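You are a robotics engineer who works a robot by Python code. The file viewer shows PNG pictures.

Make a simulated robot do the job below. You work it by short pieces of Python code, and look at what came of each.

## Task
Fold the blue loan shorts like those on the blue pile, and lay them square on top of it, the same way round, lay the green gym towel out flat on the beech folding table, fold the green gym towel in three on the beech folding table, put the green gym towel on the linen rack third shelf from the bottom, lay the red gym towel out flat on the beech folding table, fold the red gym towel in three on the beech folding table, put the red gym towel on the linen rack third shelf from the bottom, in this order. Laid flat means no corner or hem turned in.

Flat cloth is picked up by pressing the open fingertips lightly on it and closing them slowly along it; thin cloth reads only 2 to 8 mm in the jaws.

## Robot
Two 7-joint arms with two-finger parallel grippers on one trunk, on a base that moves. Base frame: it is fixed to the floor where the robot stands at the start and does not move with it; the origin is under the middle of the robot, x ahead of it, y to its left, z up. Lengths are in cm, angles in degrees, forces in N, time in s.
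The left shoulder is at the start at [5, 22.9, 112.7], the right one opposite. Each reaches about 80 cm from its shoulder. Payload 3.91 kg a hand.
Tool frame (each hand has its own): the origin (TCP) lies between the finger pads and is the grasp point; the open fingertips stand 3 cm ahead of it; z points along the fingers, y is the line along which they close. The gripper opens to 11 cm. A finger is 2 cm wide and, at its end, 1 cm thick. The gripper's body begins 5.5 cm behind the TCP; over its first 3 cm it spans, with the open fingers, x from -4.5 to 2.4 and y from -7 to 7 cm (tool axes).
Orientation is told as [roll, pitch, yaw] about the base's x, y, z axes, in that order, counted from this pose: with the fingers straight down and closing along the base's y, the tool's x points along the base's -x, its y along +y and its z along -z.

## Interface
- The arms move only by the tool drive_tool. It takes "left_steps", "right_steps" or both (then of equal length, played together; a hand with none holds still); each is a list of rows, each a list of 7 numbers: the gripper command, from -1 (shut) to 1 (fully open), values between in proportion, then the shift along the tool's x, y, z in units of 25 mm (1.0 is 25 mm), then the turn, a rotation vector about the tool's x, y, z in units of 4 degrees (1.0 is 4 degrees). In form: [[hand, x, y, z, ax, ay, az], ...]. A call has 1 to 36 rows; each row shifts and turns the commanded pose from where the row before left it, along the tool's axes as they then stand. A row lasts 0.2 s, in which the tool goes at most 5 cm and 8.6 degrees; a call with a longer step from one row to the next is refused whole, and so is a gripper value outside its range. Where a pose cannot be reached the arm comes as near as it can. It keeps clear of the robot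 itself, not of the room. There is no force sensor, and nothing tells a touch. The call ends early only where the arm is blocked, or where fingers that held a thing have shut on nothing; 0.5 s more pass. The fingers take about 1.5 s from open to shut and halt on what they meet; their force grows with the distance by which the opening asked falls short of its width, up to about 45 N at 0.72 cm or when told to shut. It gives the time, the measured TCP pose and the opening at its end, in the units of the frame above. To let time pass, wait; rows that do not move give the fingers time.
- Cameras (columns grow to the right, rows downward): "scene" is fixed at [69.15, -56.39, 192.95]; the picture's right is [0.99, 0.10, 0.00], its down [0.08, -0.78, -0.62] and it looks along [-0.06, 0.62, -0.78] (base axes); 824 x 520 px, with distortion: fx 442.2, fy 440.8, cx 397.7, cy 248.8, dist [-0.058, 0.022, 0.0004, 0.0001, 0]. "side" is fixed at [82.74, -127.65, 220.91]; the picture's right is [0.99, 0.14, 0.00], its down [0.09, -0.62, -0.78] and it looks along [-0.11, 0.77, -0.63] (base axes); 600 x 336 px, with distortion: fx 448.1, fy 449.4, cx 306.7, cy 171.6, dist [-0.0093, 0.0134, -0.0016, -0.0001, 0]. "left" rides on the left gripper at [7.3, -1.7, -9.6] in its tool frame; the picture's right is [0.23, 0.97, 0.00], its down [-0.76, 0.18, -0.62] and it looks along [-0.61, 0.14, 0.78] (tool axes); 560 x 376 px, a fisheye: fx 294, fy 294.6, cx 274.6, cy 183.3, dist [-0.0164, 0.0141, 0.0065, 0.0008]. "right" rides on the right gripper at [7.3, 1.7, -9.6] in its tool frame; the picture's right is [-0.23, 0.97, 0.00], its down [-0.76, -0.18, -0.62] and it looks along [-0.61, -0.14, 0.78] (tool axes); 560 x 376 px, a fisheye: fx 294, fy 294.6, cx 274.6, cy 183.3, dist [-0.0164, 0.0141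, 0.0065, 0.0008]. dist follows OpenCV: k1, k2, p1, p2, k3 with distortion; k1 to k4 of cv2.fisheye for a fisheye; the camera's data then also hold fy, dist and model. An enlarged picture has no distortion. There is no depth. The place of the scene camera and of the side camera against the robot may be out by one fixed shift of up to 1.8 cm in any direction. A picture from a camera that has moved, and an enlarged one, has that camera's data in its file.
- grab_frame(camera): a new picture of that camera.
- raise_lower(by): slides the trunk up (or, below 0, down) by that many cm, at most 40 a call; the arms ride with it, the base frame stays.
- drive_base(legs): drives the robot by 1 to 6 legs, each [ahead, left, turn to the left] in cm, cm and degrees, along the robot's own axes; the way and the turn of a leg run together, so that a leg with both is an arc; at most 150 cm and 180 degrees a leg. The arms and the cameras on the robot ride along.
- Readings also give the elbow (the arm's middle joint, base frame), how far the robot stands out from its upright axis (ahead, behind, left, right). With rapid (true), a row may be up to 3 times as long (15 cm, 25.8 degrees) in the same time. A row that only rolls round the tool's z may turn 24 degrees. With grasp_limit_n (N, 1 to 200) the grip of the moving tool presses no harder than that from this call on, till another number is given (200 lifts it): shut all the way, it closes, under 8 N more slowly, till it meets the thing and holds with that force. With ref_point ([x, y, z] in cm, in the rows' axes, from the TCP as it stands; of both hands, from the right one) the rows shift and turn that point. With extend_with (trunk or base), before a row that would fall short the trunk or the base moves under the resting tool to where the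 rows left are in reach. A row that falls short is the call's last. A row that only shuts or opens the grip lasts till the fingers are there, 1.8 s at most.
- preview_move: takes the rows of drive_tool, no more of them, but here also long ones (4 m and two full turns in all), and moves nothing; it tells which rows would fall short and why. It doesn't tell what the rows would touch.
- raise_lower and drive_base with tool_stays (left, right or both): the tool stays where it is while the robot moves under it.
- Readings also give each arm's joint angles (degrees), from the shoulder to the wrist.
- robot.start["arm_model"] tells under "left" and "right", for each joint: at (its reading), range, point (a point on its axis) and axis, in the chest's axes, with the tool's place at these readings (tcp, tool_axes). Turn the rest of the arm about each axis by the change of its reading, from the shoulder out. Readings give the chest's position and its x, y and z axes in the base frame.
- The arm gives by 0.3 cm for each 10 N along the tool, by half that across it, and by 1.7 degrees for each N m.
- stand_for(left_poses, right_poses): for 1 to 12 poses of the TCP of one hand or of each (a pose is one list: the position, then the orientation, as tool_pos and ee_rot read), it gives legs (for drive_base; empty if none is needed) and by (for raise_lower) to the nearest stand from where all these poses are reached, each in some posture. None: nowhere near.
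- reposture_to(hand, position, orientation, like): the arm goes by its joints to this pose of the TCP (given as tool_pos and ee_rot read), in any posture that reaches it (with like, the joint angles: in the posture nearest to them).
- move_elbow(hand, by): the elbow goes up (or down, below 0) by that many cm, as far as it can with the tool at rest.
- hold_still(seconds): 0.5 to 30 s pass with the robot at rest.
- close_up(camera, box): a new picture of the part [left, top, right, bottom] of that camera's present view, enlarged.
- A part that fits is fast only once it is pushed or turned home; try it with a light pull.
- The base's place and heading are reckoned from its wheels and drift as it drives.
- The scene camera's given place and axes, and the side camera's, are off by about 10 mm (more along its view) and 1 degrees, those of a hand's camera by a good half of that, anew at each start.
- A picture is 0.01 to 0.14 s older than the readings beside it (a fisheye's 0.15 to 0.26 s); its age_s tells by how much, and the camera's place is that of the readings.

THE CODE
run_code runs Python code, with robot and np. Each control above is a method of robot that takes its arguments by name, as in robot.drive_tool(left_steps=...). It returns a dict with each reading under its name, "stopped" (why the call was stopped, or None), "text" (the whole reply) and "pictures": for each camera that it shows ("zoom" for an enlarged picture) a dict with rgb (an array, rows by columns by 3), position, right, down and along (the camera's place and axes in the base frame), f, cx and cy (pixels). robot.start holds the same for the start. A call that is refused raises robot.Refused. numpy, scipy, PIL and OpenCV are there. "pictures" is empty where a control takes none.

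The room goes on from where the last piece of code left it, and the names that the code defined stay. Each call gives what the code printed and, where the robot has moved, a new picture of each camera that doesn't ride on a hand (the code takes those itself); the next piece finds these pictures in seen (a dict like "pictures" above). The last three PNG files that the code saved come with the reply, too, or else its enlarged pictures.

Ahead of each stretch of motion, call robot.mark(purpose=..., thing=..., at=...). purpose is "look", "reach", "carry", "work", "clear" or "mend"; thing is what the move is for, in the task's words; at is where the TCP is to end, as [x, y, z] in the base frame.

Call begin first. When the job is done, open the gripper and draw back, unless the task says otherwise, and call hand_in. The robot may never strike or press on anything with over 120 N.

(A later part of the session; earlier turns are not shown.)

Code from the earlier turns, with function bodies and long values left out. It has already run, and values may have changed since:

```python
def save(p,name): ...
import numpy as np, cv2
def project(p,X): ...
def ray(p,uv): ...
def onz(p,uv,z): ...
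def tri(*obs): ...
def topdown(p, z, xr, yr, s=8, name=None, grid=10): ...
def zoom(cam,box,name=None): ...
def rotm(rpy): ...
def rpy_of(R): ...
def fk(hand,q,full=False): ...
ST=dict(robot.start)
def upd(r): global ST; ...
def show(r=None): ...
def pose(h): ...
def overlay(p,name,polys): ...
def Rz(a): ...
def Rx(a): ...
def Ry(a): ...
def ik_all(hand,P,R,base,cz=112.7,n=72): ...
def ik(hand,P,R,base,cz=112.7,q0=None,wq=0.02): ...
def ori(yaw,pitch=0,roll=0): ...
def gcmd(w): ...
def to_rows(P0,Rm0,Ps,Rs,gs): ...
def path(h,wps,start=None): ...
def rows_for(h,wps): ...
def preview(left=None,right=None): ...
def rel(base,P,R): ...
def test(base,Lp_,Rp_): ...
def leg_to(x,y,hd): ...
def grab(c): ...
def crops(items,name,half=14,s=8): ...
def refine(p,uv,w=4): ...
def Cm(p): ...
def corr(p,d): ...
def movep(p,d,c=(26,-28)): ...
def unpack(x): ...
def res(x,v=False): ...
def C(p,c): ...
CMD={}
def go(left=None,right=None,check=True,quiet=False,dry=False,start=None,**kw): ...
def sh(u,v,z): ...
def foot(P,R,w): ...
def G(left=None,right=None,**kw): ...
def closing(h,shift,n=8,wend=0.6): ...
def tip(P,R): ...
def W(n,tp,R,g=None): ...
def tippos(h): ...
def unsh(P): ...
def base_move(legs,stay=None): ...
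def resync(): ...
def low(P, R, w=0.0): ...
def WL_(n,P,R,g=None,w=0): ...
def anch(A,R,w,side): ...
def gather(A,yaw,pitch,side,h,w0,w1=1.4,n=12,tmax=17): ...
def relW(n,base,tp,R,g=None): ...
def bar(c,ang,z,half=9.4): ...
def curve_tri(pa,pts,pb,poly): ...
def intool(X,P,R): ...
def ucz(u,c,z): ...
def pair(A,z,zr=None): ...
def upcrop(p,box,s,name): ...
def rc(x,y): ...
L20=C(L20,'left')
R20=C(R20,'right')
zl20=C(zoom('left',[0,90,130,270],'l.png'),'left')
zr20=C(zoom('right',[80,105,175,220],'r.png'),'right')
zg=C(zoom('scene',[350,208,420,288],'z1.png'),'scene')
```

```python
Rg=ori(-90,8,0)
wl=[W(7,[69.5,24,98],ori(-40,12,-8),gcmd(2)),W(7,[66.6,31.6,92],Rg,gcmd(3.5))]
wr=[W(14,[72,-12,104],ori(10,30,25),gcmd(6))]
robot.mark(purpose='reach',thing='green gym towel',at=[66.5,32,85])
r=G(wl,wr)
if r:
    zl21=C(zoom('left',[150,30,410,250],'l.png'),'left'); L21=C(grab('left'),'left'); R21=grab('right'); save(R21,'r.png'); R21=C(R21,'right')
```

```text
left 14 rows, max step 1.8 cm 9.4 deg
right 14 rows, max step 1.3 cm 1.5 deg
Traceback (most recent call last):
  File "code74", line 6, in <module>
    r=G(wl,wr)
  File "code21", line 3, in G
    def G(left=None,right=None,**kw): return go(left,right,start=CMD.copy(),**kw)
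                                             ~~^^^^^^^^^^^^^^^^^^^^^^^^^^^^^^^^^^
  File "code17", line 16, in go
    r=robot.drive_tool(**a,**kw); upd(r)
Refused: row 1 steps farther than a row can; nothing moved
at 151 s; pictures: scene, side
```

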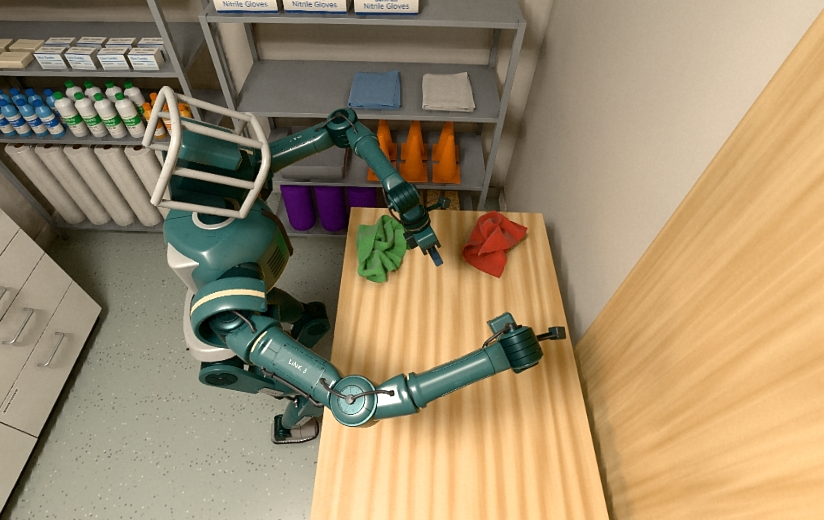

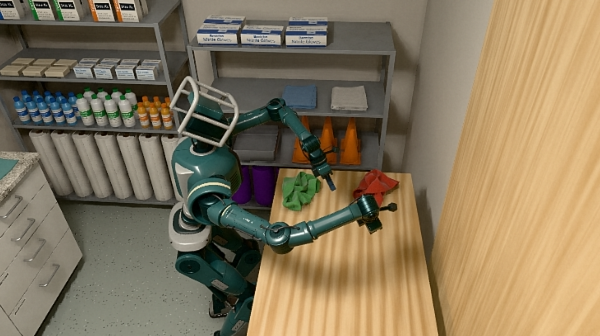

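```python
wl=[W(9,[69.5,24,98],ori(-40,12,-8),gcmd(2)),W(7,[66.6,31.6,92],Rg,gcmd(3.5))]
wr=[W(16,[72,-12,104],ori(10,30,25),gcmd(6))]
r=G(wl,wr)
if r:
    zl21=C(zoom('left',[150,30,410,250],'l.png'),'left'); L21=C(grab('left'),'left'); R21=grab('right'); save(R21,'r.png'); R21=C(R21,'right')
```

```text
left 16 rows, max step 1.5 cm 7.3 deg
right 16 rows, max step 1.2 cm 1.3 deg
left at [66.55 32.   94.98] err [-0.05 -0.02  0.01] ang 0.4 w 3.46 q [91.9, 28.8, -90.6, 82.8, -81.6, 85.8, -55.2]
right at [ 70.87 -13.49 106.31] err [-0.01 -0.01 -0.04] ang 0.4 w 5.91 q [87.6, 93.0, -69.9, 122.7, -77.9, 66.3, 33.0]
at 155 s; pictures: scene, side, l.png, r.png
```

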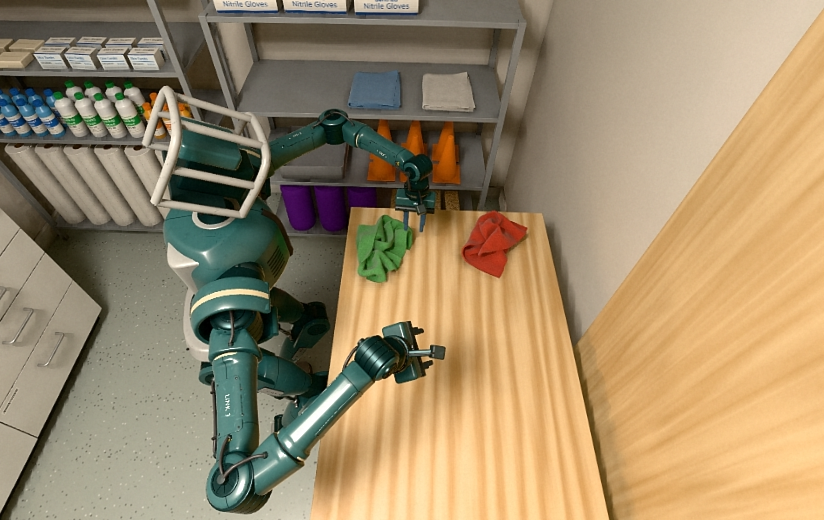

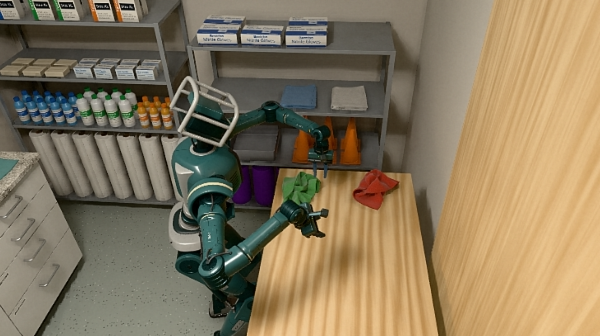

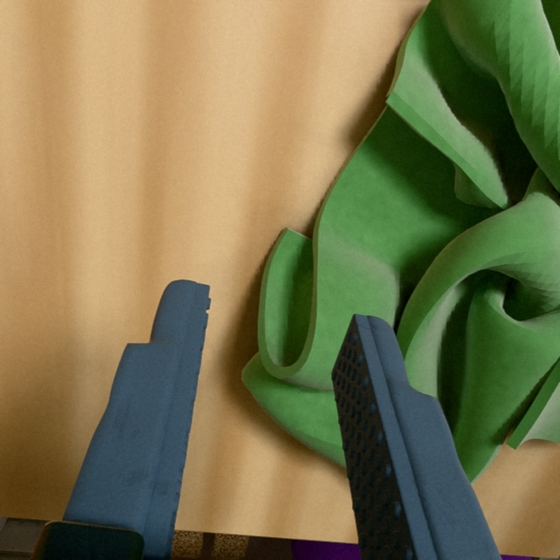

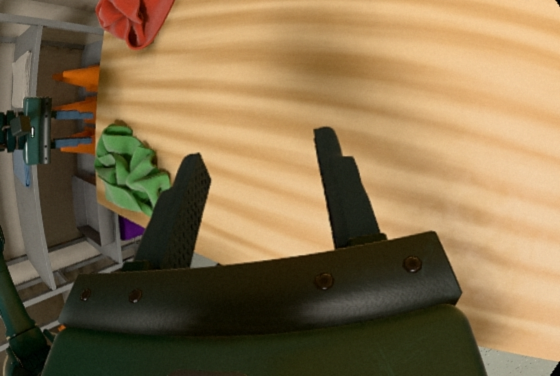

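```python
zl22=C(zoom('left',[220,40,520,300],'l.png'),'left'); zr21=C(zoom('right',[85,110,185,220],'r.png'),'right'); zg=C(zoom('scene',[350,208,420,288],'z1.png'),'scene')
print('K1',tri((zl21,(286,228)),(zr20,(316,140)),(zl20,(176,101))),tri((zl21,(286,228)),(zg,(573,270))))
print('K3',tri((zl21,(507,441)),(zr20,(178,340))),tri((zl21,(507,441)),(zg,(378,100))))
```

```text
K1 (array([65.35, 31.3 , 81.15]), [0.3, 0.13, 0.21]) (array([65.61, 31.48, 81.45]), [0.09, 0.09])
K3 (array([51.41, 38.42, 83.47]), [1.37, 1.37]) (array([55.46, 36.8 , 86.96]), [0.05, 0.05])
at 155 s; pictures: l.png, r.png, z1.png
```

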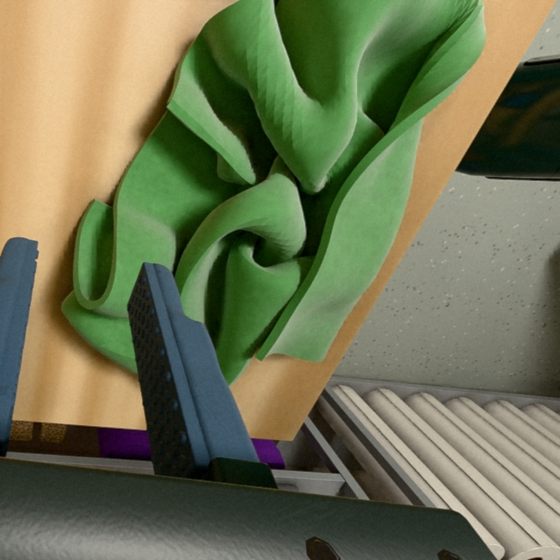

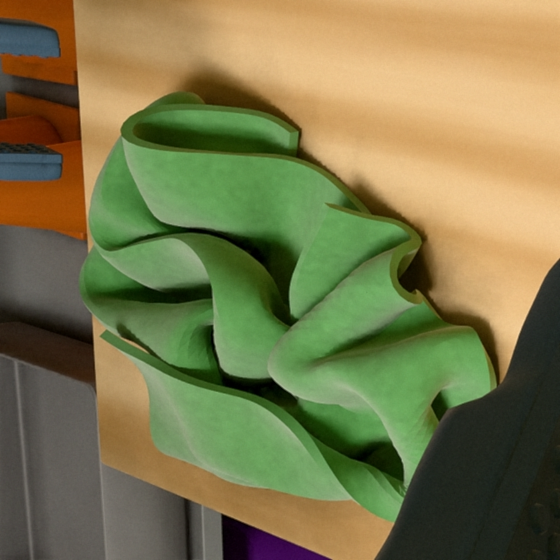

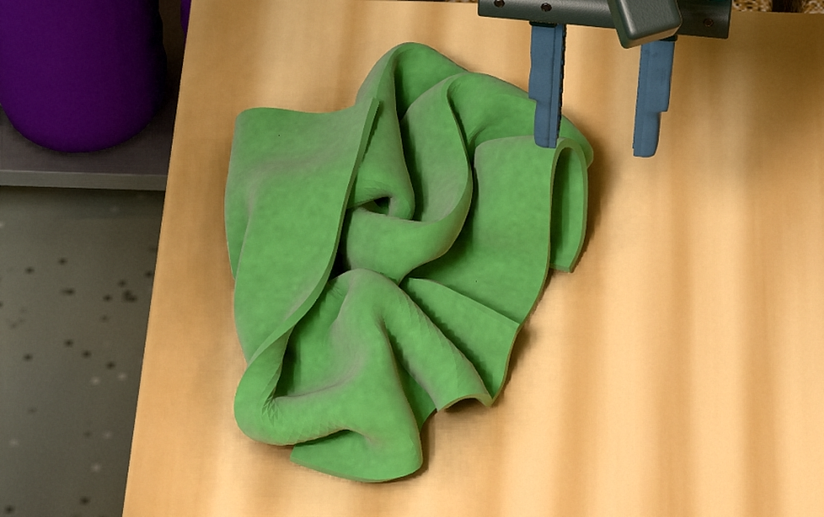

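```python
print('K3',tri((zl22,(255,356)),(zr21,(99,335)),(zg,(376,99))))
print('end edge'); curve_tri(zl22,[(275,353),(295,357),(322,361)],zr21,[(99,335),(120,352),(137,368),(148,395),(151,425),(155,450)])
print('end edge/scene'); curve_tri(zl22,[(275,353),(295,357),(322,361)],zg,[(376,99),(355,108),(330,112),(290,110),(240,108)])
print('long rim'); curve_tri(zl22,[(272,330),(292,298),(312,260),(330,205)],zr21,[(99,335),(130,350),(170,372),(215,389),(260,400),(300,430)])
print('fold under'); curve_tri(zl22,[(235,378),(260,340)],zg,[(356,100),(368,68),(400,43),(420,44)])
```

```text
K3 (array([55.43, 36.76, 87.18]), [0.13, 0.16, 0.13])
end edge
(275, 353) [139. 374.] (array([52.92, 37.55, 85.19]), [0.0, 0.0])
(295, 357) [149. 408.] (array([50.89, 38.02, 84.5 ]), [0.0, 0.0])
(322, 361) [155. 449.] (array([48.66, 38.17, 84.19]), [0.0, 0.0])
end edge/scene
(275, 353) [311. 111.] (array([51.82, 38.33, 83.86]), [0.0, 0.0])
(295, 357) [274. 109.] (array([49.87, 38.69, 83.35]), [0.0, 0.0])
(322, 361) [240. 108.] (array([48.17, 38.42, 83.65]), [0.06, 0.06])
long rim
(272, 330) [179. 376.] (array([52.81, 36.72, 83.82]), [0.0, 0.0])
(292, 298) [182. 376.] (array([53.96, 33.69, 85.5 ]), [0.0, 0.0])
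(312, 260) [204. 385.] (array([54.34, 31.27, 85.95]), [0.0, 0.0])
(330, 205) [260. 400.] (array([54.29, 28.6 , 85.14]), [0.01, 0.01])
fold under
(235, 378) [365.  76.] (array([54.38, 40.06, 84.9 ]), [0.0, 0.0])
(260, 340) [356. 100.] (array([54.48, 36.87, 85.99]), [0.47, 0.47])
at 155 s; pictures: none, as the robot has not moved
```

```python
Rg=ori(-90,5,0); AK=np.array([56.1,36.3,85.3])
wl=[(6,anch(AK+[.8,-.3,5],Rg,3.6,-1),Rg,gcmd(3.6)),(4,anch(AK,Rg,3.6,-1),Rg)]
robot.mark(purpose='reach',thing='green gym towel',at=list(wl[-1][1]))
r=G(wl)
if r: zoom('left',[190,70,370,230],'l.png'); zoom('right',[85,130,165,210],'r.png'); zoom('side',[280,150,325,200],'z1.png')
```

```text
left 10 rows, max step 3.0 cm 0.5 deg
left at [54.19 36.53 88.25] err [-0.11 -0.03 -0.04] ang 0.1 w 3.46 q [87.6, 50.6, -96.8, 112.5, -91.1, 79.1, -47.3]
at 157 s; pictures: scene, side, l.png, r.png, z1.png
```

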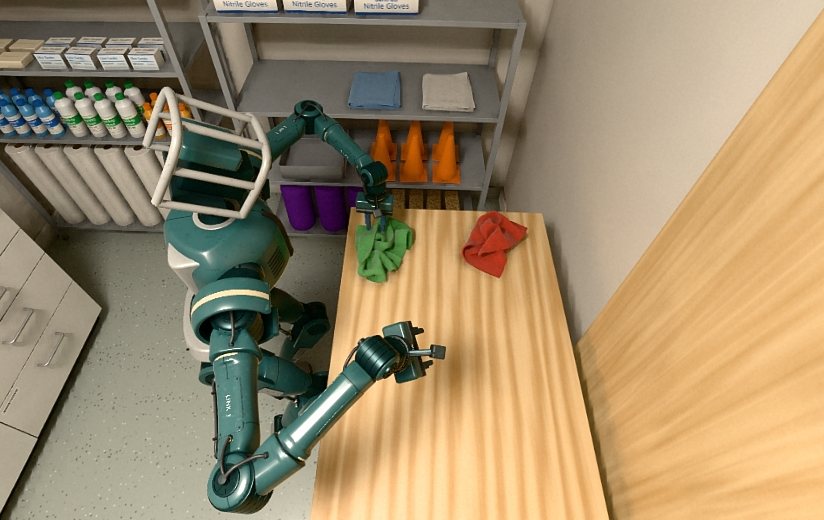

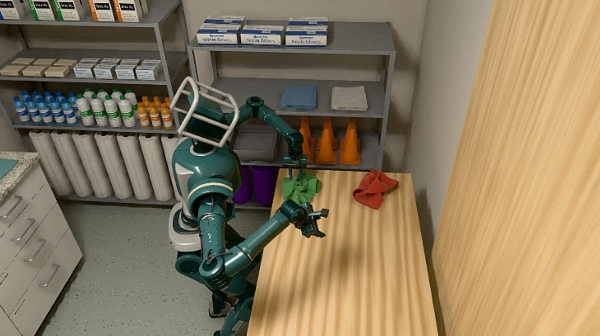

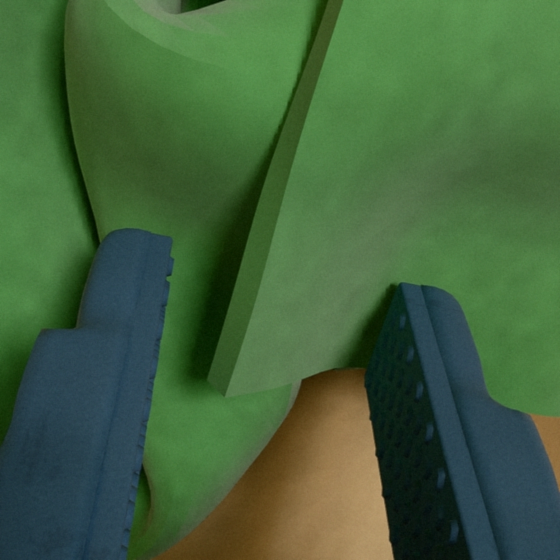

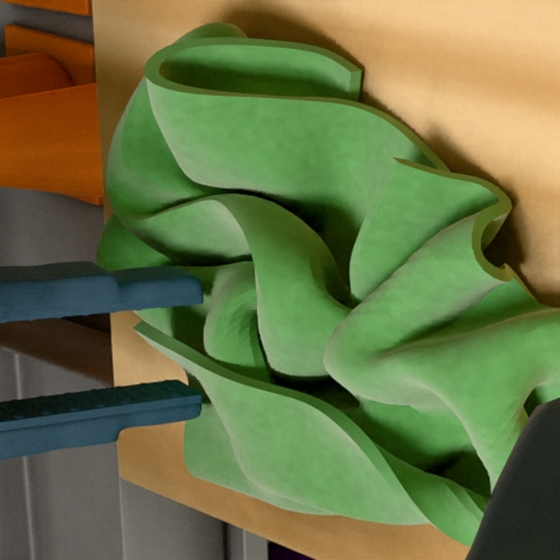

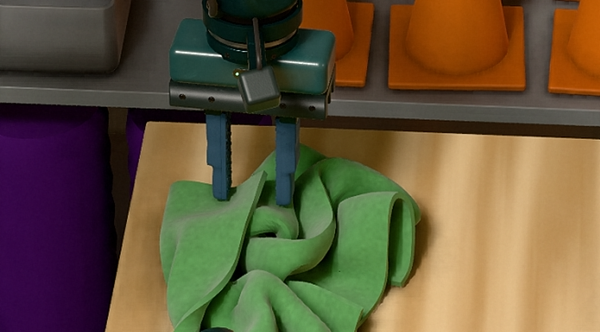

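```python
P=CMD['left'][0]
r=G([(5,P+[.4,0,-.1],None,gcmd(1)),(1,None,None,-1)])
if ST['left_grip_width']>0.15:
    robot.mark(purpose='carry',thing='green gym towel',at=[66,10,133])
    r=G([W(5,[55,35.5,98],ori(-90,12,0)),W(6,[60,25,116],ori(-88,28,0)),W(7,[66,9,130],ori(-85,42,0))],[W(18,[72,-16,103],ori(15,35,35),gcmd(6))])
    robot.hold_still(seconds=1)
    zs22=C(zoom('scene',[350,170,510,350],'z1.png'),'scene'); L22=grab('left'); save(L22,'l.png'); L22=C(L22,'left'); R22=grab('right'); save(R22,'r.png'); R22=C(R22,'right')
```

```text
left 6 rows, max step 0.1 cm 0.0 deg
left at [54.63 36.61 88.22] err [-0.07  0.05  0.03] ang 0.0 w 0.57 q [87.5, 50.1, -96.7, 111.4, -90.9, 79.2, -47.7]
left 18 rows, max step 3.9 cm 2.7 deg
right 18 rows, max step 0.3 cm 0.8 deg
left at [ 65.76  11.08 132.27] err [-0.07  0.08  0.04] ang 0.2 w 0.55 q [121.1, 1.9, -71.1, 47.4, -46.9, 93.2, -38.5]
right at [ 71.03 -18.03 105.01] err [-0.05 -0.   -0.  ] ang 0.3 w 5.91 q [85.8, 101.8, -76.3, 114.7, -56.8, 59.1, 0.1]
at 165 s; pictures: scene, side, z1.png, l.png, r.png
```

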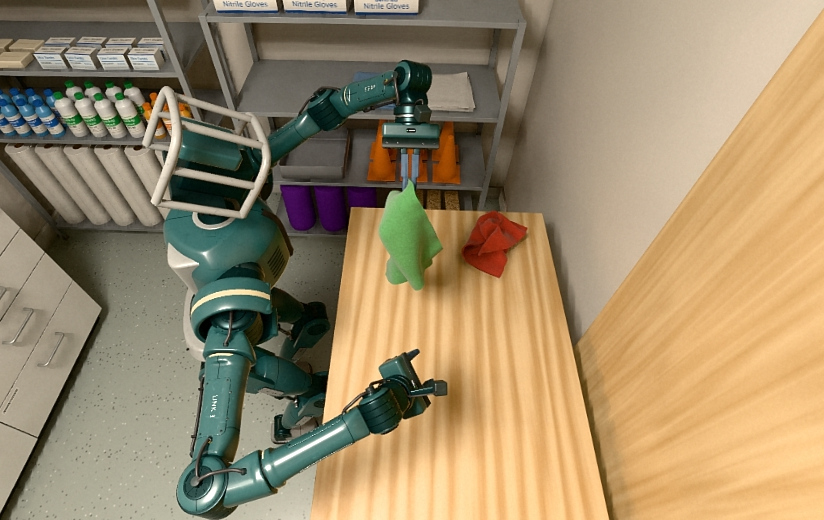

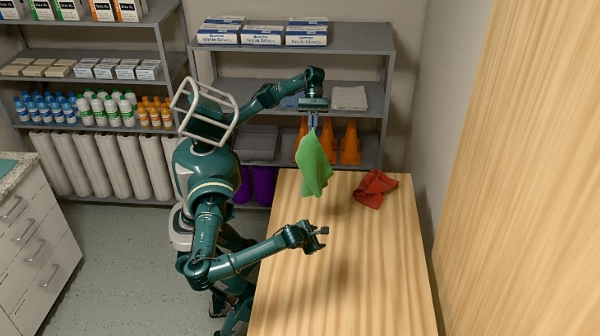

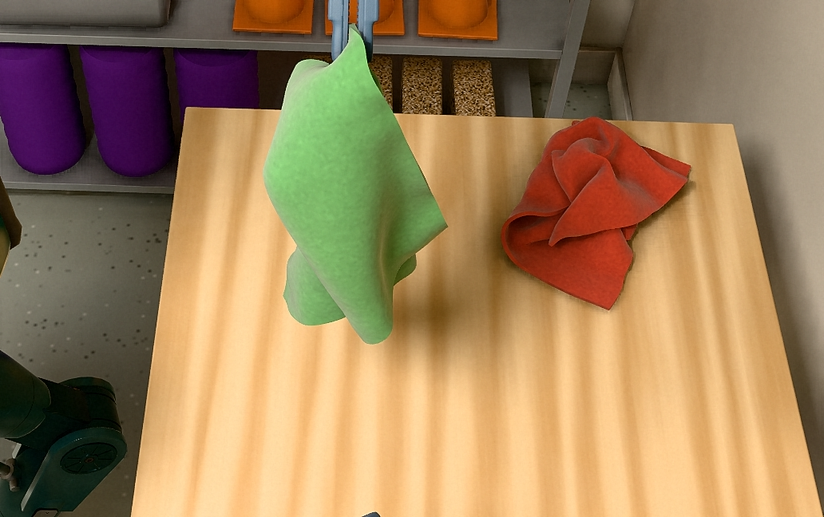

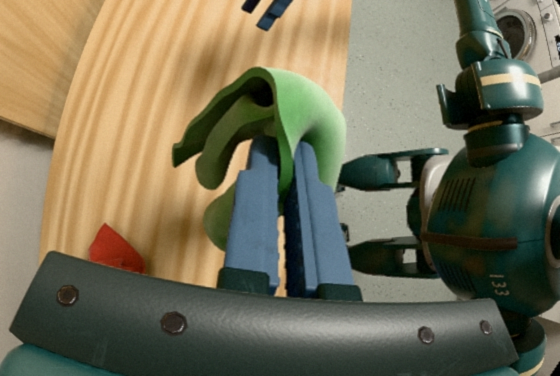

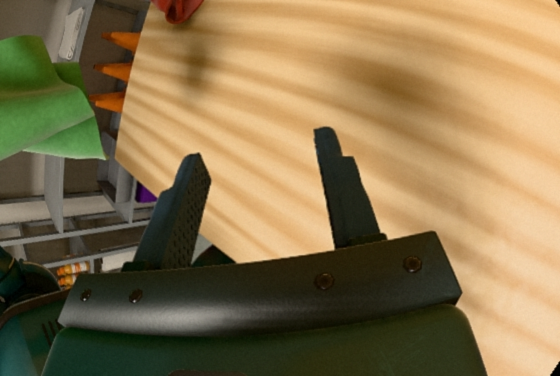

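```python
zl22=C(zoom('left',[150,40,370,260],'l.png'),'left'); zr22=C(zoom('right',[0,20,130,180],'r.png'),'right'); sd22=C(zoom('side',[285,115,345,205],'z1.png'),'side')
print('K',tri((zs22,(447,226)),(L22,(173,156)),(R22,(42,38))),tippos('left'))
print('low',tri((zs22,(284,293)),(R22,(105,159))))
```

```text
K (array([ 74.48,   8.8 , 111.35]), [0.52, 0.41, 0.31]) [ 66.   9. 130.]
low (array([ 60.81,   8.82, 100.62]), [0.21, 0.21])
at 168 s; pictures: l.png, r.png, z1.png
```

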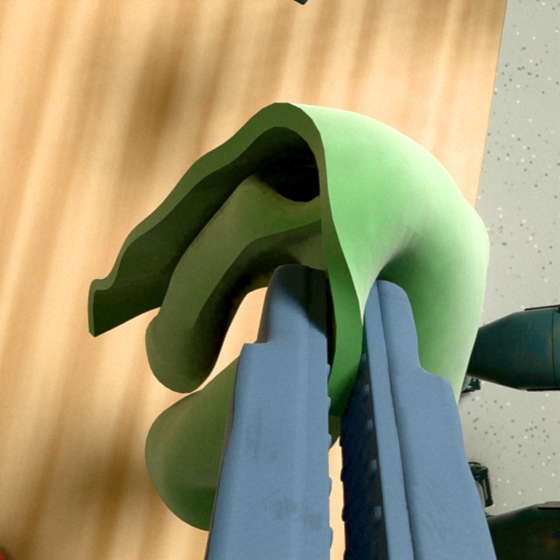

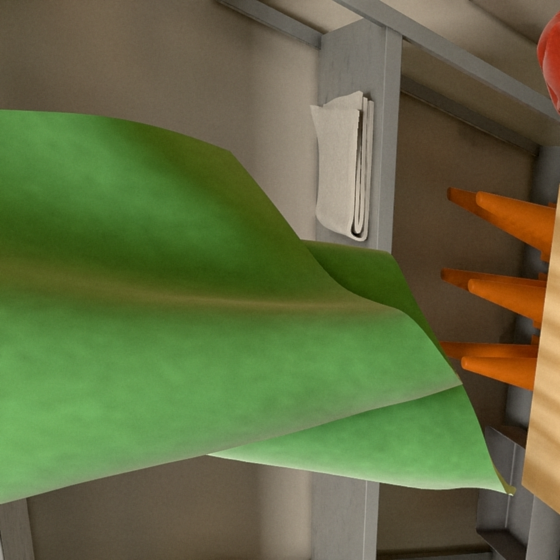

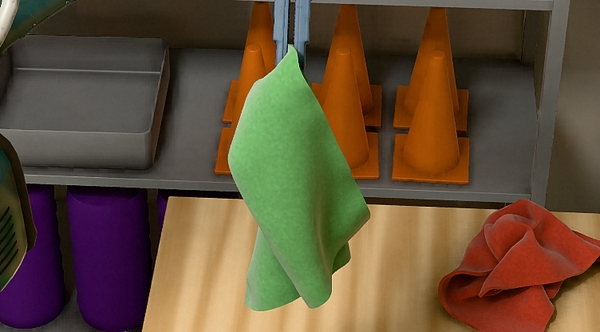

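```python
robot.mark(purpose='work',thing='green gym towel',at=[68,7,131])
r=G([W(7,[67,8,129],ori(-115,8,0)),W(7,[68,7,128],ori(-150,-25,0))],[W(14,[71,-18,108],ori(35,50,35),gcmd(6))])
if r:
    robot.hold_still(seconds=1)
    zs23=C(zoom('scene',[370,190,490,340],'z1.png'),'scene'); L23=grab('left'); save(L23,'l.png'); L23=C(L23,'left'); R23=grab('right'); save(R23,'r.png'); R23=C(R23,'right')
```

```text
left 14 rows, max step 0.5 cm 6.8 deg
right 14 rows, max step 0.4 cm 1.8 deg
NOT RUN: left hand would fall short: row 4, 5, 6, 7, 8, 9, 10, 11, 12, 13, 14 (row 4: joint 6 at its end (1 is at the shoulder); short by 0.4 cm and 6.0 degrees; the last pose is in reach with the trunk moved by 10.0 cm; with extend_with the robot looks for a place from which the rows are in reach)
at 169 s; pictures: scene, side
```

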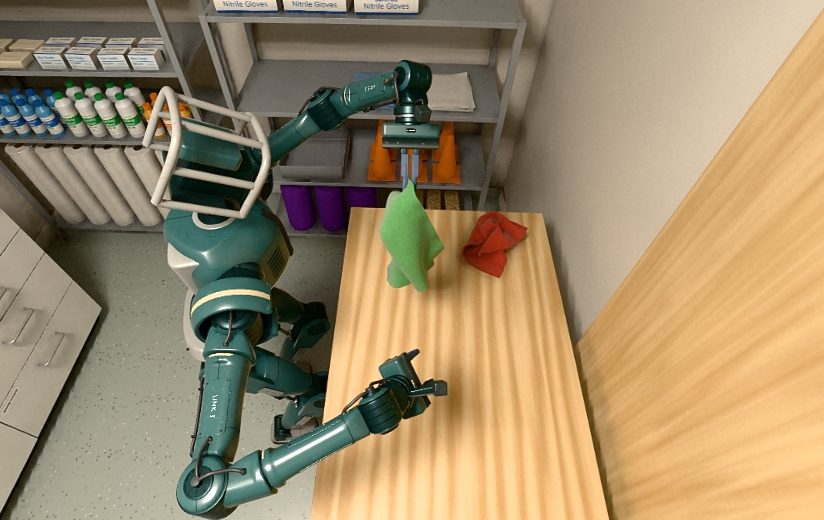

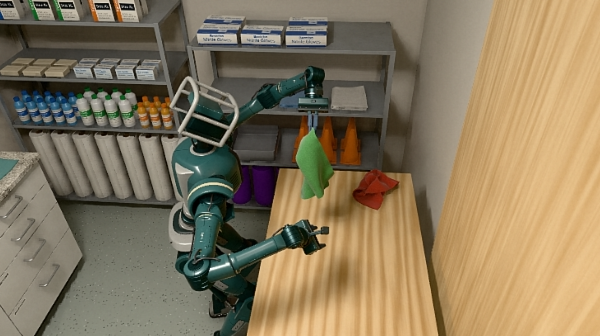

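```python
r=G([W(8,[67,8,126],ori(-118,8,38)),W(8,[68,7,124],ori(-160,-36,12))],[W(16,[71,-20,106],ori(35,50,35),gcmd(6))])
if r:
    robot.hold_still(seconds=1)
    zs23=C(zoom('scene',[370,190,490,340],'z1.png'),'scene'); L23=grab('left'); save(L23,'l.png'); L23=C(L23,'left'); R23=grab('right'); save(R23,'r.png'); R23=C(R23,'right')
```

```text
left 16 rows, max step 0.6 cm 7.6 deg
right 16 rows, max step 0.3 cm 1.6 deg
left at [ 66.12   7.04 126.43] err [-0.05  0.04  0.06] ang 0.2 w 0.47 q [132.4, -3.0, -83.9, 74.1, -83.2, 86.0, -101.3]
right at [ 70.42 -22.42 107.63] err [-0.02  0.07  0.05] ang 0.2 w 5.91 q [92.2, 103.5, -82.3, 102.0, -37.2, 70.8, -38.8]
at 176 s; pictures: scene, side, z1.png, l.png, r.png
```

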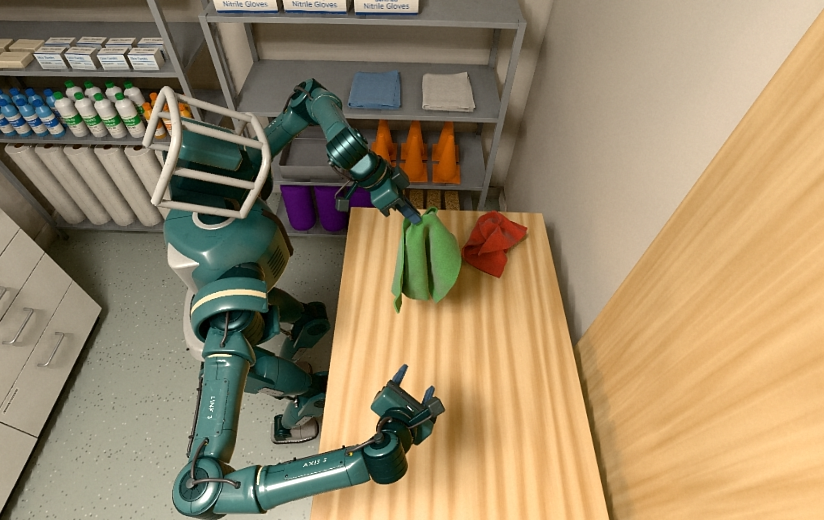

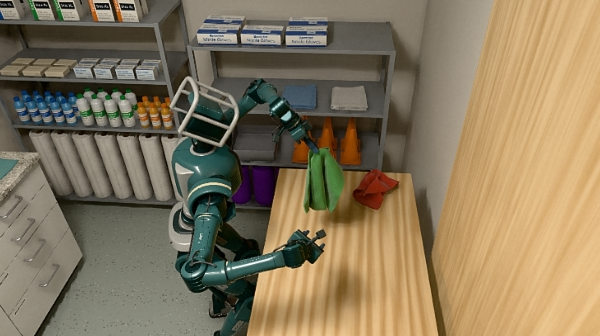

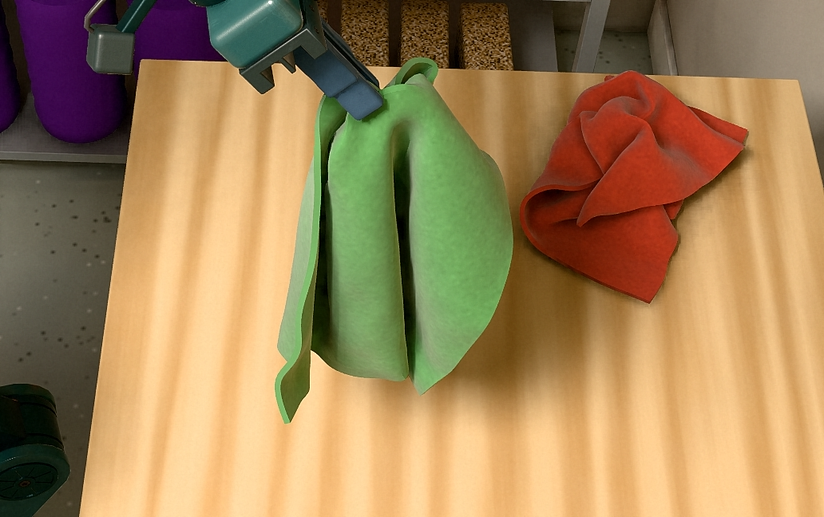

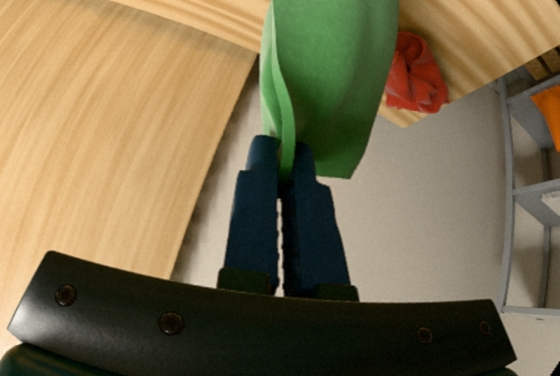

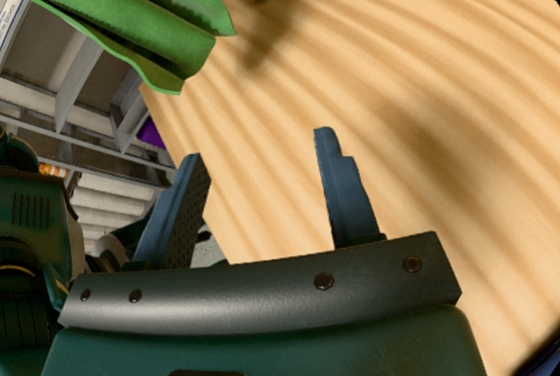

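```python
zr23=C(zoom('right',[20,0,250,110],'r.png'),'right'); sd23=C(zoom('side',[295,135,355,220],'z1.png'),'side'); zk23=C(zoom('scene',[385,255,430,320],'z2.png'),'scene')
print('K',tri((zs23,(286,422)),(R23,(181,93))),tippos('left'))
print('low',tri((zs23,(420,393)),(R23,(235,36))))
print('edge1'); curve_tri(R23,[(160,92),(145,82),(130,68),(105,50),(75,28),(40,3)],zs23,[(286,422),(277,390),(283,368),(298,350),(305,300),(315,230),(318,150),(322,100)])
print('edge2'); curve_tri(R23,[(184,80),(200,68),(213,48)],zs23,[(290,422),(298,402),(309,388),(312,352)])
```

```text
K (array([64.71, -1.68, 99.74]), [1.05, 1.05]) [ 68.   7. 124.]
low (array([73.67,  3.14, 96.41]), [0.54, 0.54])
edge1
(160, 92) [286. 364.] (array([ 63.38,   2.01, 100.45]), [0.0, 0.0])
(145, 82) [295. 354.] (array([ 64.06,   1.  , 103.48]), [0.0, 0.0])
(130, 68) [302. 324.] (array([ 64.4 ,   2.06, 105.66]), [0.01, 0.01])
(105, 50) [307. 285.] (array([ 64.67,   2.94, 109.18]), [0.0, 0.0])
(75, 28) [315. 233.] (array([ 64.98,   4.2 , 113.31]), [0.0, 0.0])
(40, 3) [318. 152.] (array([ 64.85,   7.09, 118.11]), [0.01, 0.01])
edge2
(184, 80) [312. 352.] (array([64.98,  5.87, 96.28]), [0.05, 0.05])
(200, 68) [312. 352.] (array([65.98,  7.96, 93.72]), [1.23, 1.23])
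(213, 48) [312. 352.] (array([67.79,  7.54, 94.51]), [2.98, 2.98])
at 179 s; pictures: r.png, z1.png, z2.png
```

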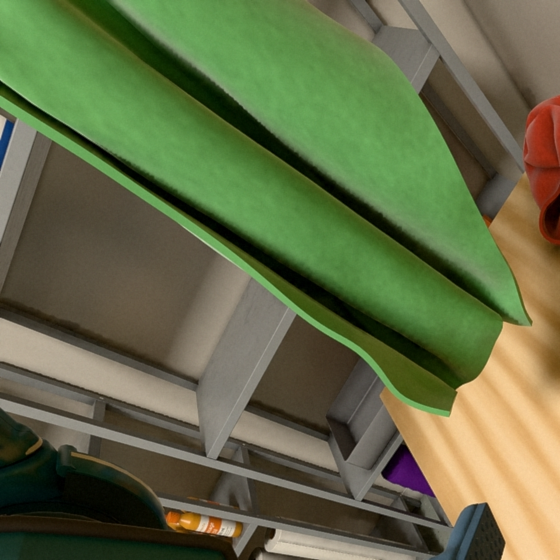

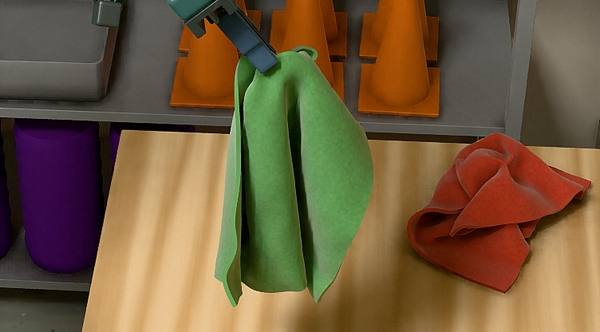

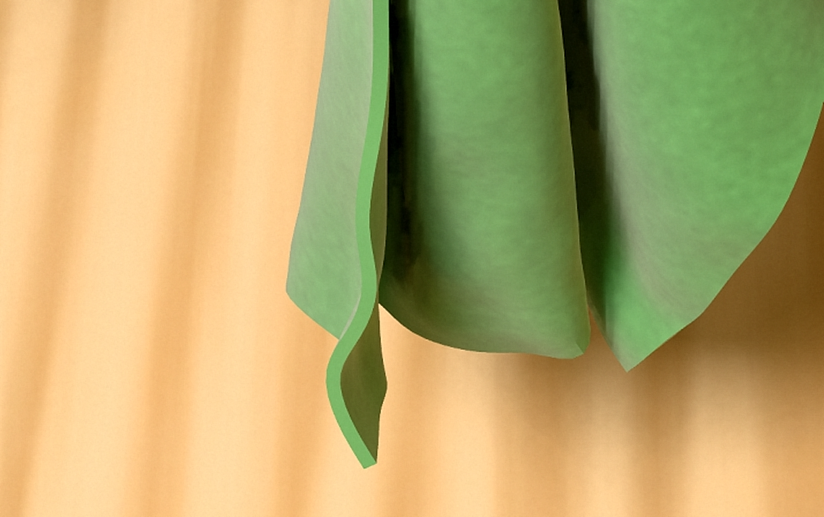

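```python
zl23=C(zoom('left',[230,0,420,200],'l.png'),'left'); zt23=C(zoom('scene',[395,195,470,275],'z1.png'),'scene'); st23=C(zoom('side',[300,138,350,190],'z2.png'),'side')
```

```text
at 180 s; pictures: l.png, z1.png, z2.png
```

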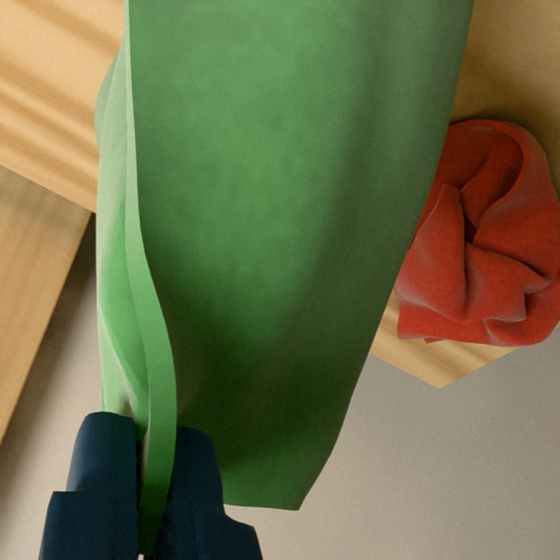

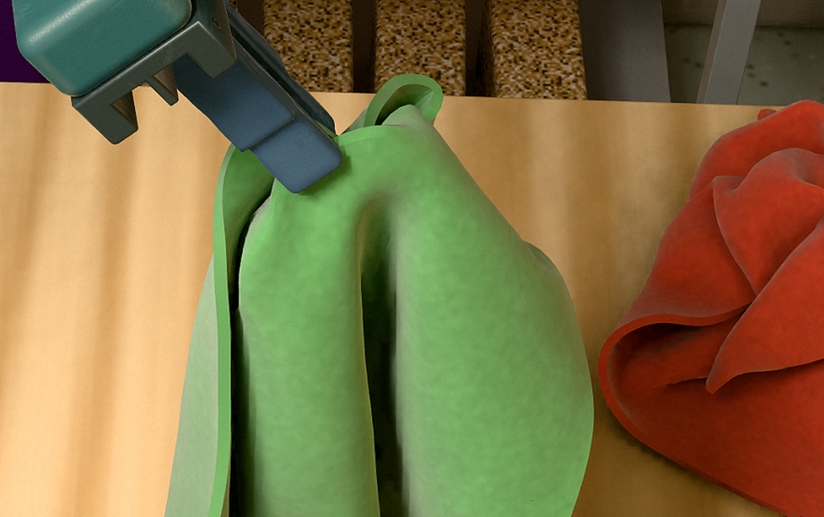

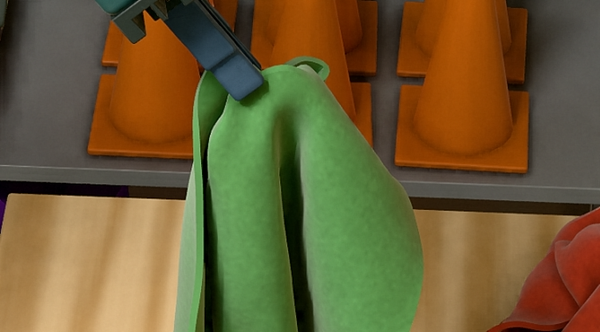

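```python
Rk=ori(90,78,0)
robot.mark(purpose='reach',thing='green gym towel',at=[64.4,-1.3,101])
r=G(None,[W(6,[67,-13,103],ori(65,66,18),gcmd(5)),W(5,[64.5,-7,101.3],Rk,gcmd(4.5))])
if r:
    zr24=C(zoom('right',[160,20,380,220]),'right'); overlay(zr24,'r.png',foot(tip([64.4,1.6,100.3],Rk),Rk,4.5)); zk24=C(zoom('scene',[375,255,435,345],'z2.png'),'scene')
```

```text
right 11 rows, max step 1.4 cm 4.0 deg
right at [ 64.47  -9.88 102.01] err [-0.03  0.05  0.09] ang 0.2 w 4.54 q [93.7, 100.2, -105.7, 118.1, -13.4, 51.8, -93.8]
at 183 s; pictures: scene, side, r.png, z2.png
```

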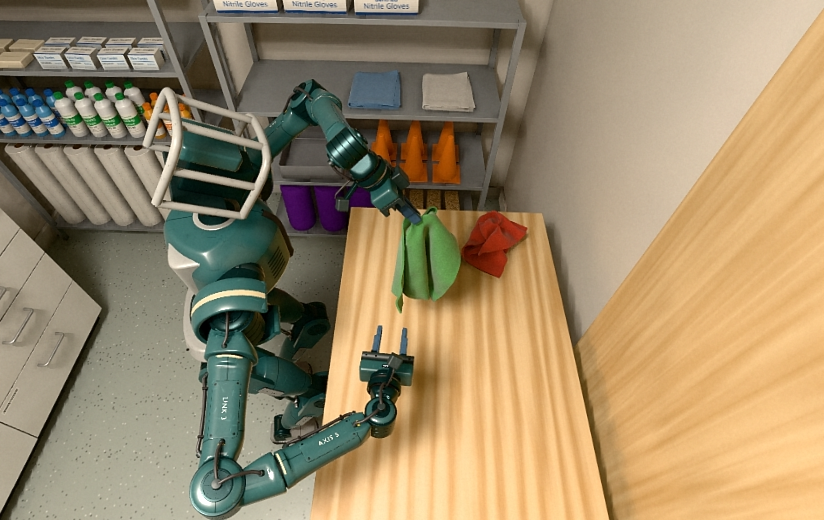

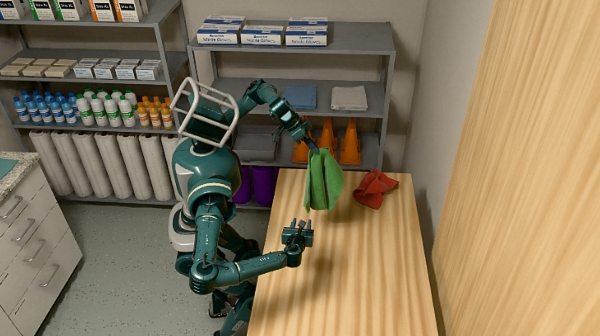

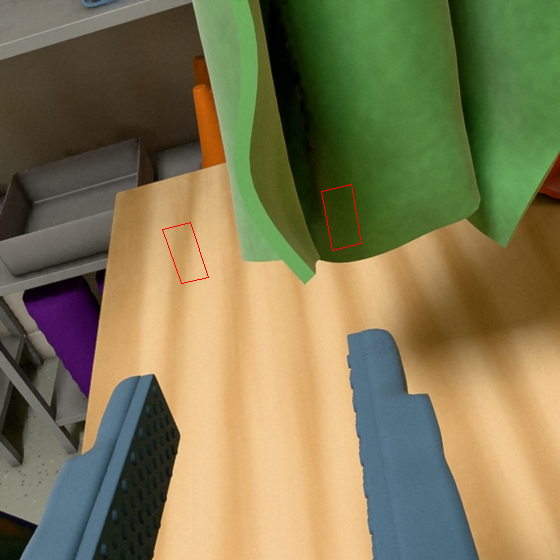

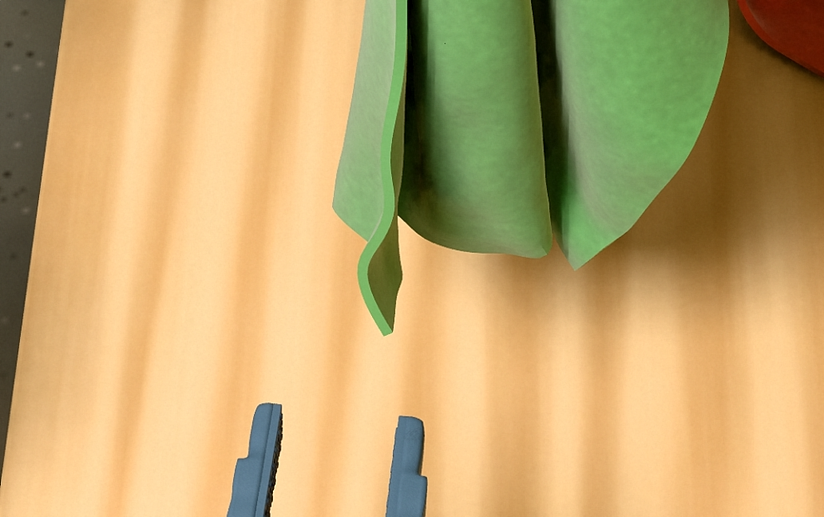

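```python
P,R=pose('right')
print('finger in scene',project(zk24,[P+R@[0,-2.6,3],P+R@[0,2.6,3]]).round(0),'seen (270,404),(410,417)')
print('K',tri((zr24,(309,280)),(zk24,(388,335))),tri((zr24,(309,280)),(zr23,(449,414))))
curve_tri(zr24,[(275,238),(246,190),(245,140),(250,80)],zr23,[(449,414),(420,408),(396,394),(385,375),(365,356),(330,333),(295,310)])
curve_tri(zr24,[(275,238),(246,190),(245,140),(250,80)],zk24,[(388,335),(372,305),(361,270),(368,250),(386,220),(387,160),(397,100)])
```

```text
finger in scene [[285. 407.]
 [414. 419.]] seen (270,404),(410,417)
K (array([ 65.85,  -3.38, 101.68]), [0.18, 0.18]) (array([ 66.01,  -3.36, 101.57]), [0.1, 0.1])
(275, 238) [423. 409.] (array([ 65.46,  -3.43, 103.19]), [0.0, 0.0])
(246, 190) [403. 398.] (array([ 64.86,  -1.88, 103.8 ]), [0.01, 0.01])
(245, 140) [389. 382.] (array([ 65.08,  -0.99, 104.67]), [0.01, 0.01])
(250, 80) [373. 364.] (array([ 65.59,  -0.92, 105.99]), [0.01, 0.01])
(275, 238) [384. 328.] (array([ 65.55,  -4.22, 103.66]), [0.0, 0.0])
(246, 190) [376. 313.] (array([ 65.24,  -4.41, 105.09]), [0.0, 0.0])
(245, 140) [379. 231.] (array([ 64.96,  -0.12, 104.29]), [0.0, 0.0])
(250, 80) [391. 134.] (array([ 65.  ,   4.92, 103.95]), [0.0, 0.0])
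at 183 s; pictures: none, as the robot has not moved
```

```python
r=G(None,[W(2,[65.4,-5,102.1],Rk,gcmd(4)),W(3,[65.5,-0.6,102.0],Rk,gcmd(3.6)),(3,None,None,-1)])
zoom('right',[160,20,380,220],'r.png'); zoom('scene',[375,255,435,345],'z2.png')
```

```text
right 8 rows, max step 1.9 cm 0.0 deg
right at [ 65.47  -3.5  102.71] err [-0.03  0.03  0.09] ang 0.3 w 0.25 q [92.8, 90.5, -104.0, 120.8, -13.1, 40.0, -90.5]
at 190 s; pictures: scene, side, r.png, z2.png
```

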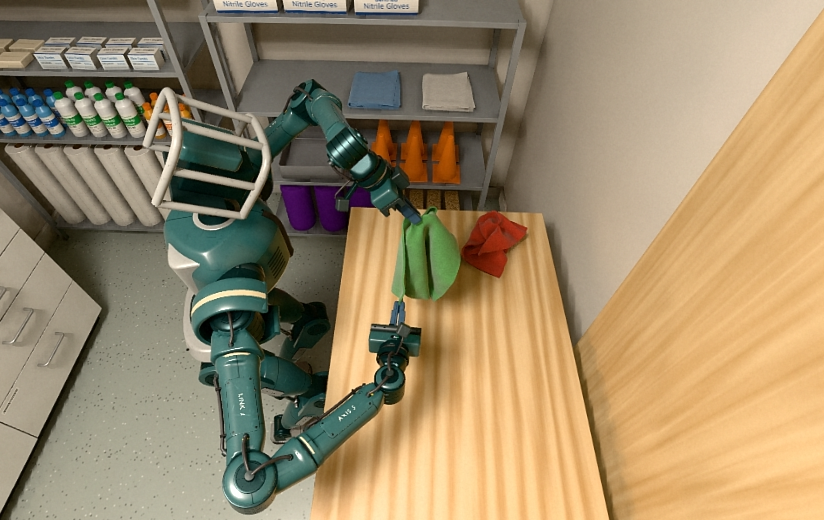

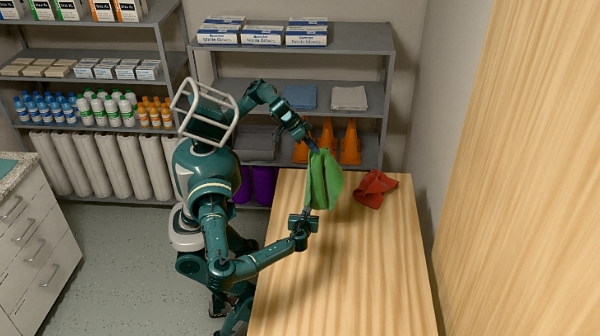

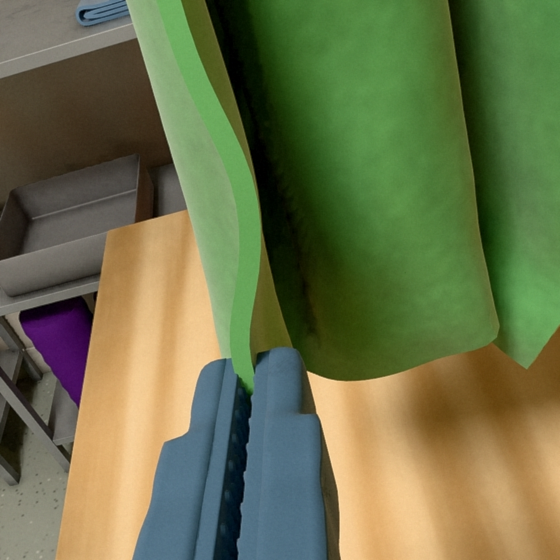

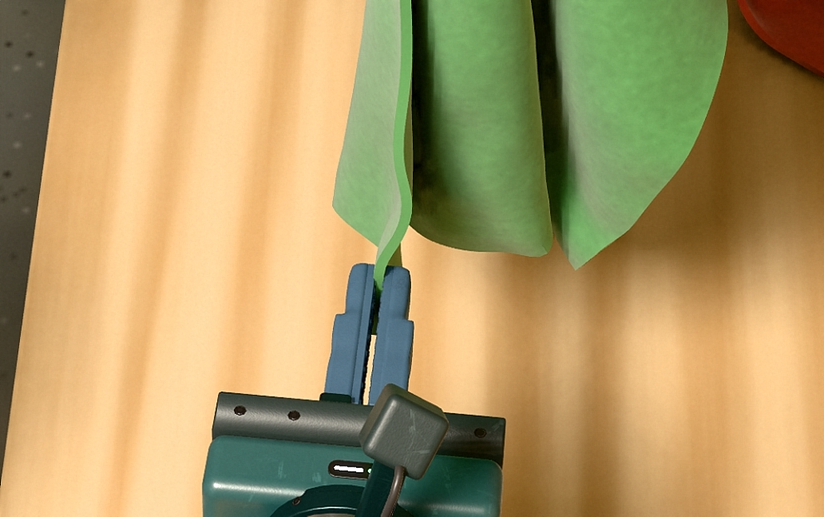

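```python
wr=[W(8,[66.5,-11,113],ori(90,52,-20)),W(8,[67.5,-14,123],ori(90,22,-40)),W(10,[68,-8,128],ori(90,5,-45))]
wl=[W(8,[68,7,123],ori(-125,-2,36)),W(8,[67.5,6.5,116.5],ori(-97,36,26)),W(10,[67,0.5,107],ori(-90,75,0))]
robot.mark(purpose='mend',thing='green gym towel',at=list(wl[-1][1]))
r=G(wl,wr)
if r:
    robot.hold_still(seconds=.6)
    zs25=C(zoom('scene',[350,220,490,400],'z1.png'),'scene'); L25=grab('left'); save(L25,'l.png'); L25=C(L25,'left'); R25=grab('right'); save(R25,'r.png'); R25=C(R25,'right')
```

```text
left 26 rows, max step 1.4 cm 6.0 deg
right 26 rows, max step 2.3 cm 4.5 deg
left at [ 66.97   3.43 107.86] err [-0.03  0.03  0.08] ang 0.3 w 0.44 q [75.9, 10.2, -69.7, 81.3, -50.5, 51.3, -56.3]
right at [ 65.81  -8.17 130.17] err [-0.07  0.01  0.06] ang 0.4 w 0.25 q [136.5, 56.8, -76.4, 113.6, -88.4, 111.5, -16.9]
at 198 s; pictures: scene, side, z1.png, l.png, r.png
```

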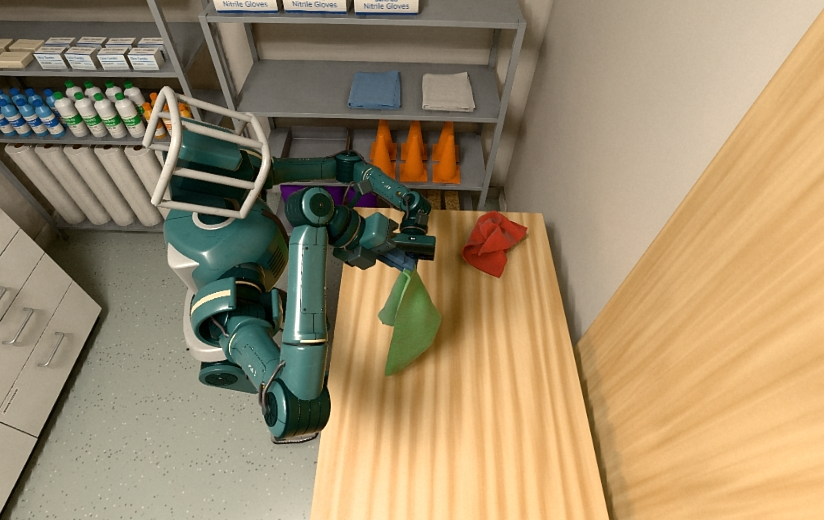

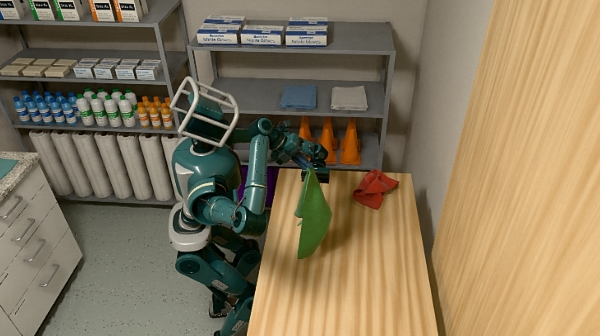

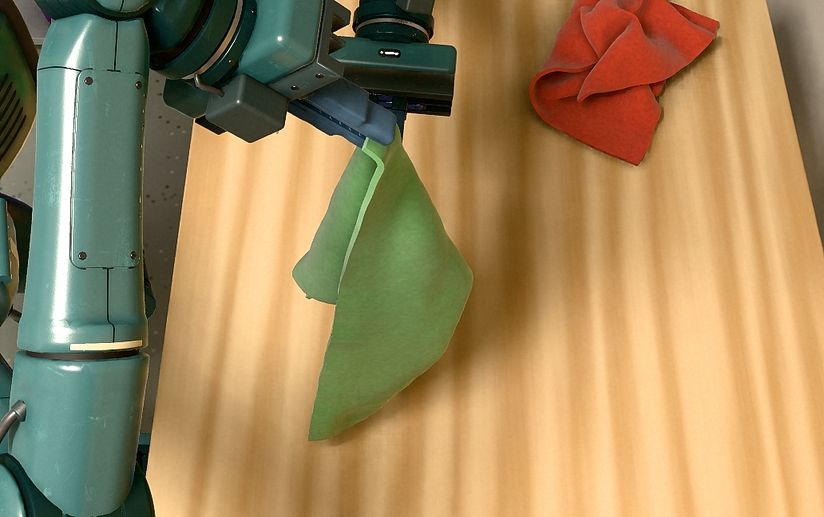

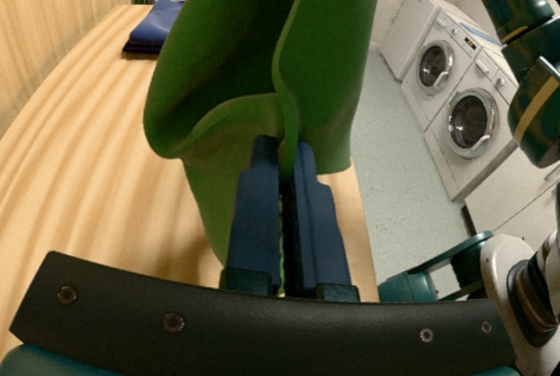

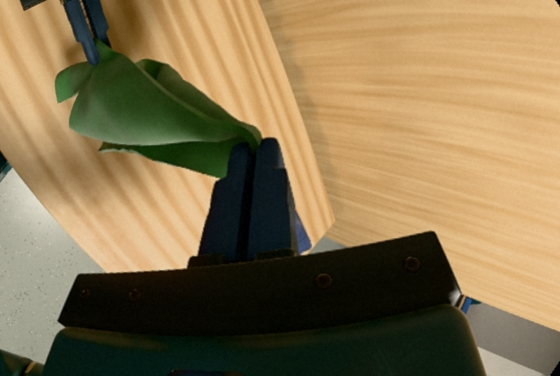

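```python
r=G([(2,None,None,gcmd(4.5))])
robot.hold_still(seconds=1)
zs26=C(zoom('scene',[350,220,490,400],'z1.png'),'scene'); L26=grab('left'); save(L26,'l.png'); L26=C(L26,'left'); R26=grab('right'); save(R26,'r.png'); R26=C(R26,'right')
```

```text
left 2 rows, max step 0.0 cm 0.0 deg
left at [ 67.     3.44 107.85] err [0.   0.04 0.07] ang 0.3 w 4.54 q [75.9, 10.2, -69.7, 81.2, -50.5, 51.3, -56.3]
at 202 s; pictures: scene, side, z1.png, l.png, r.png
```

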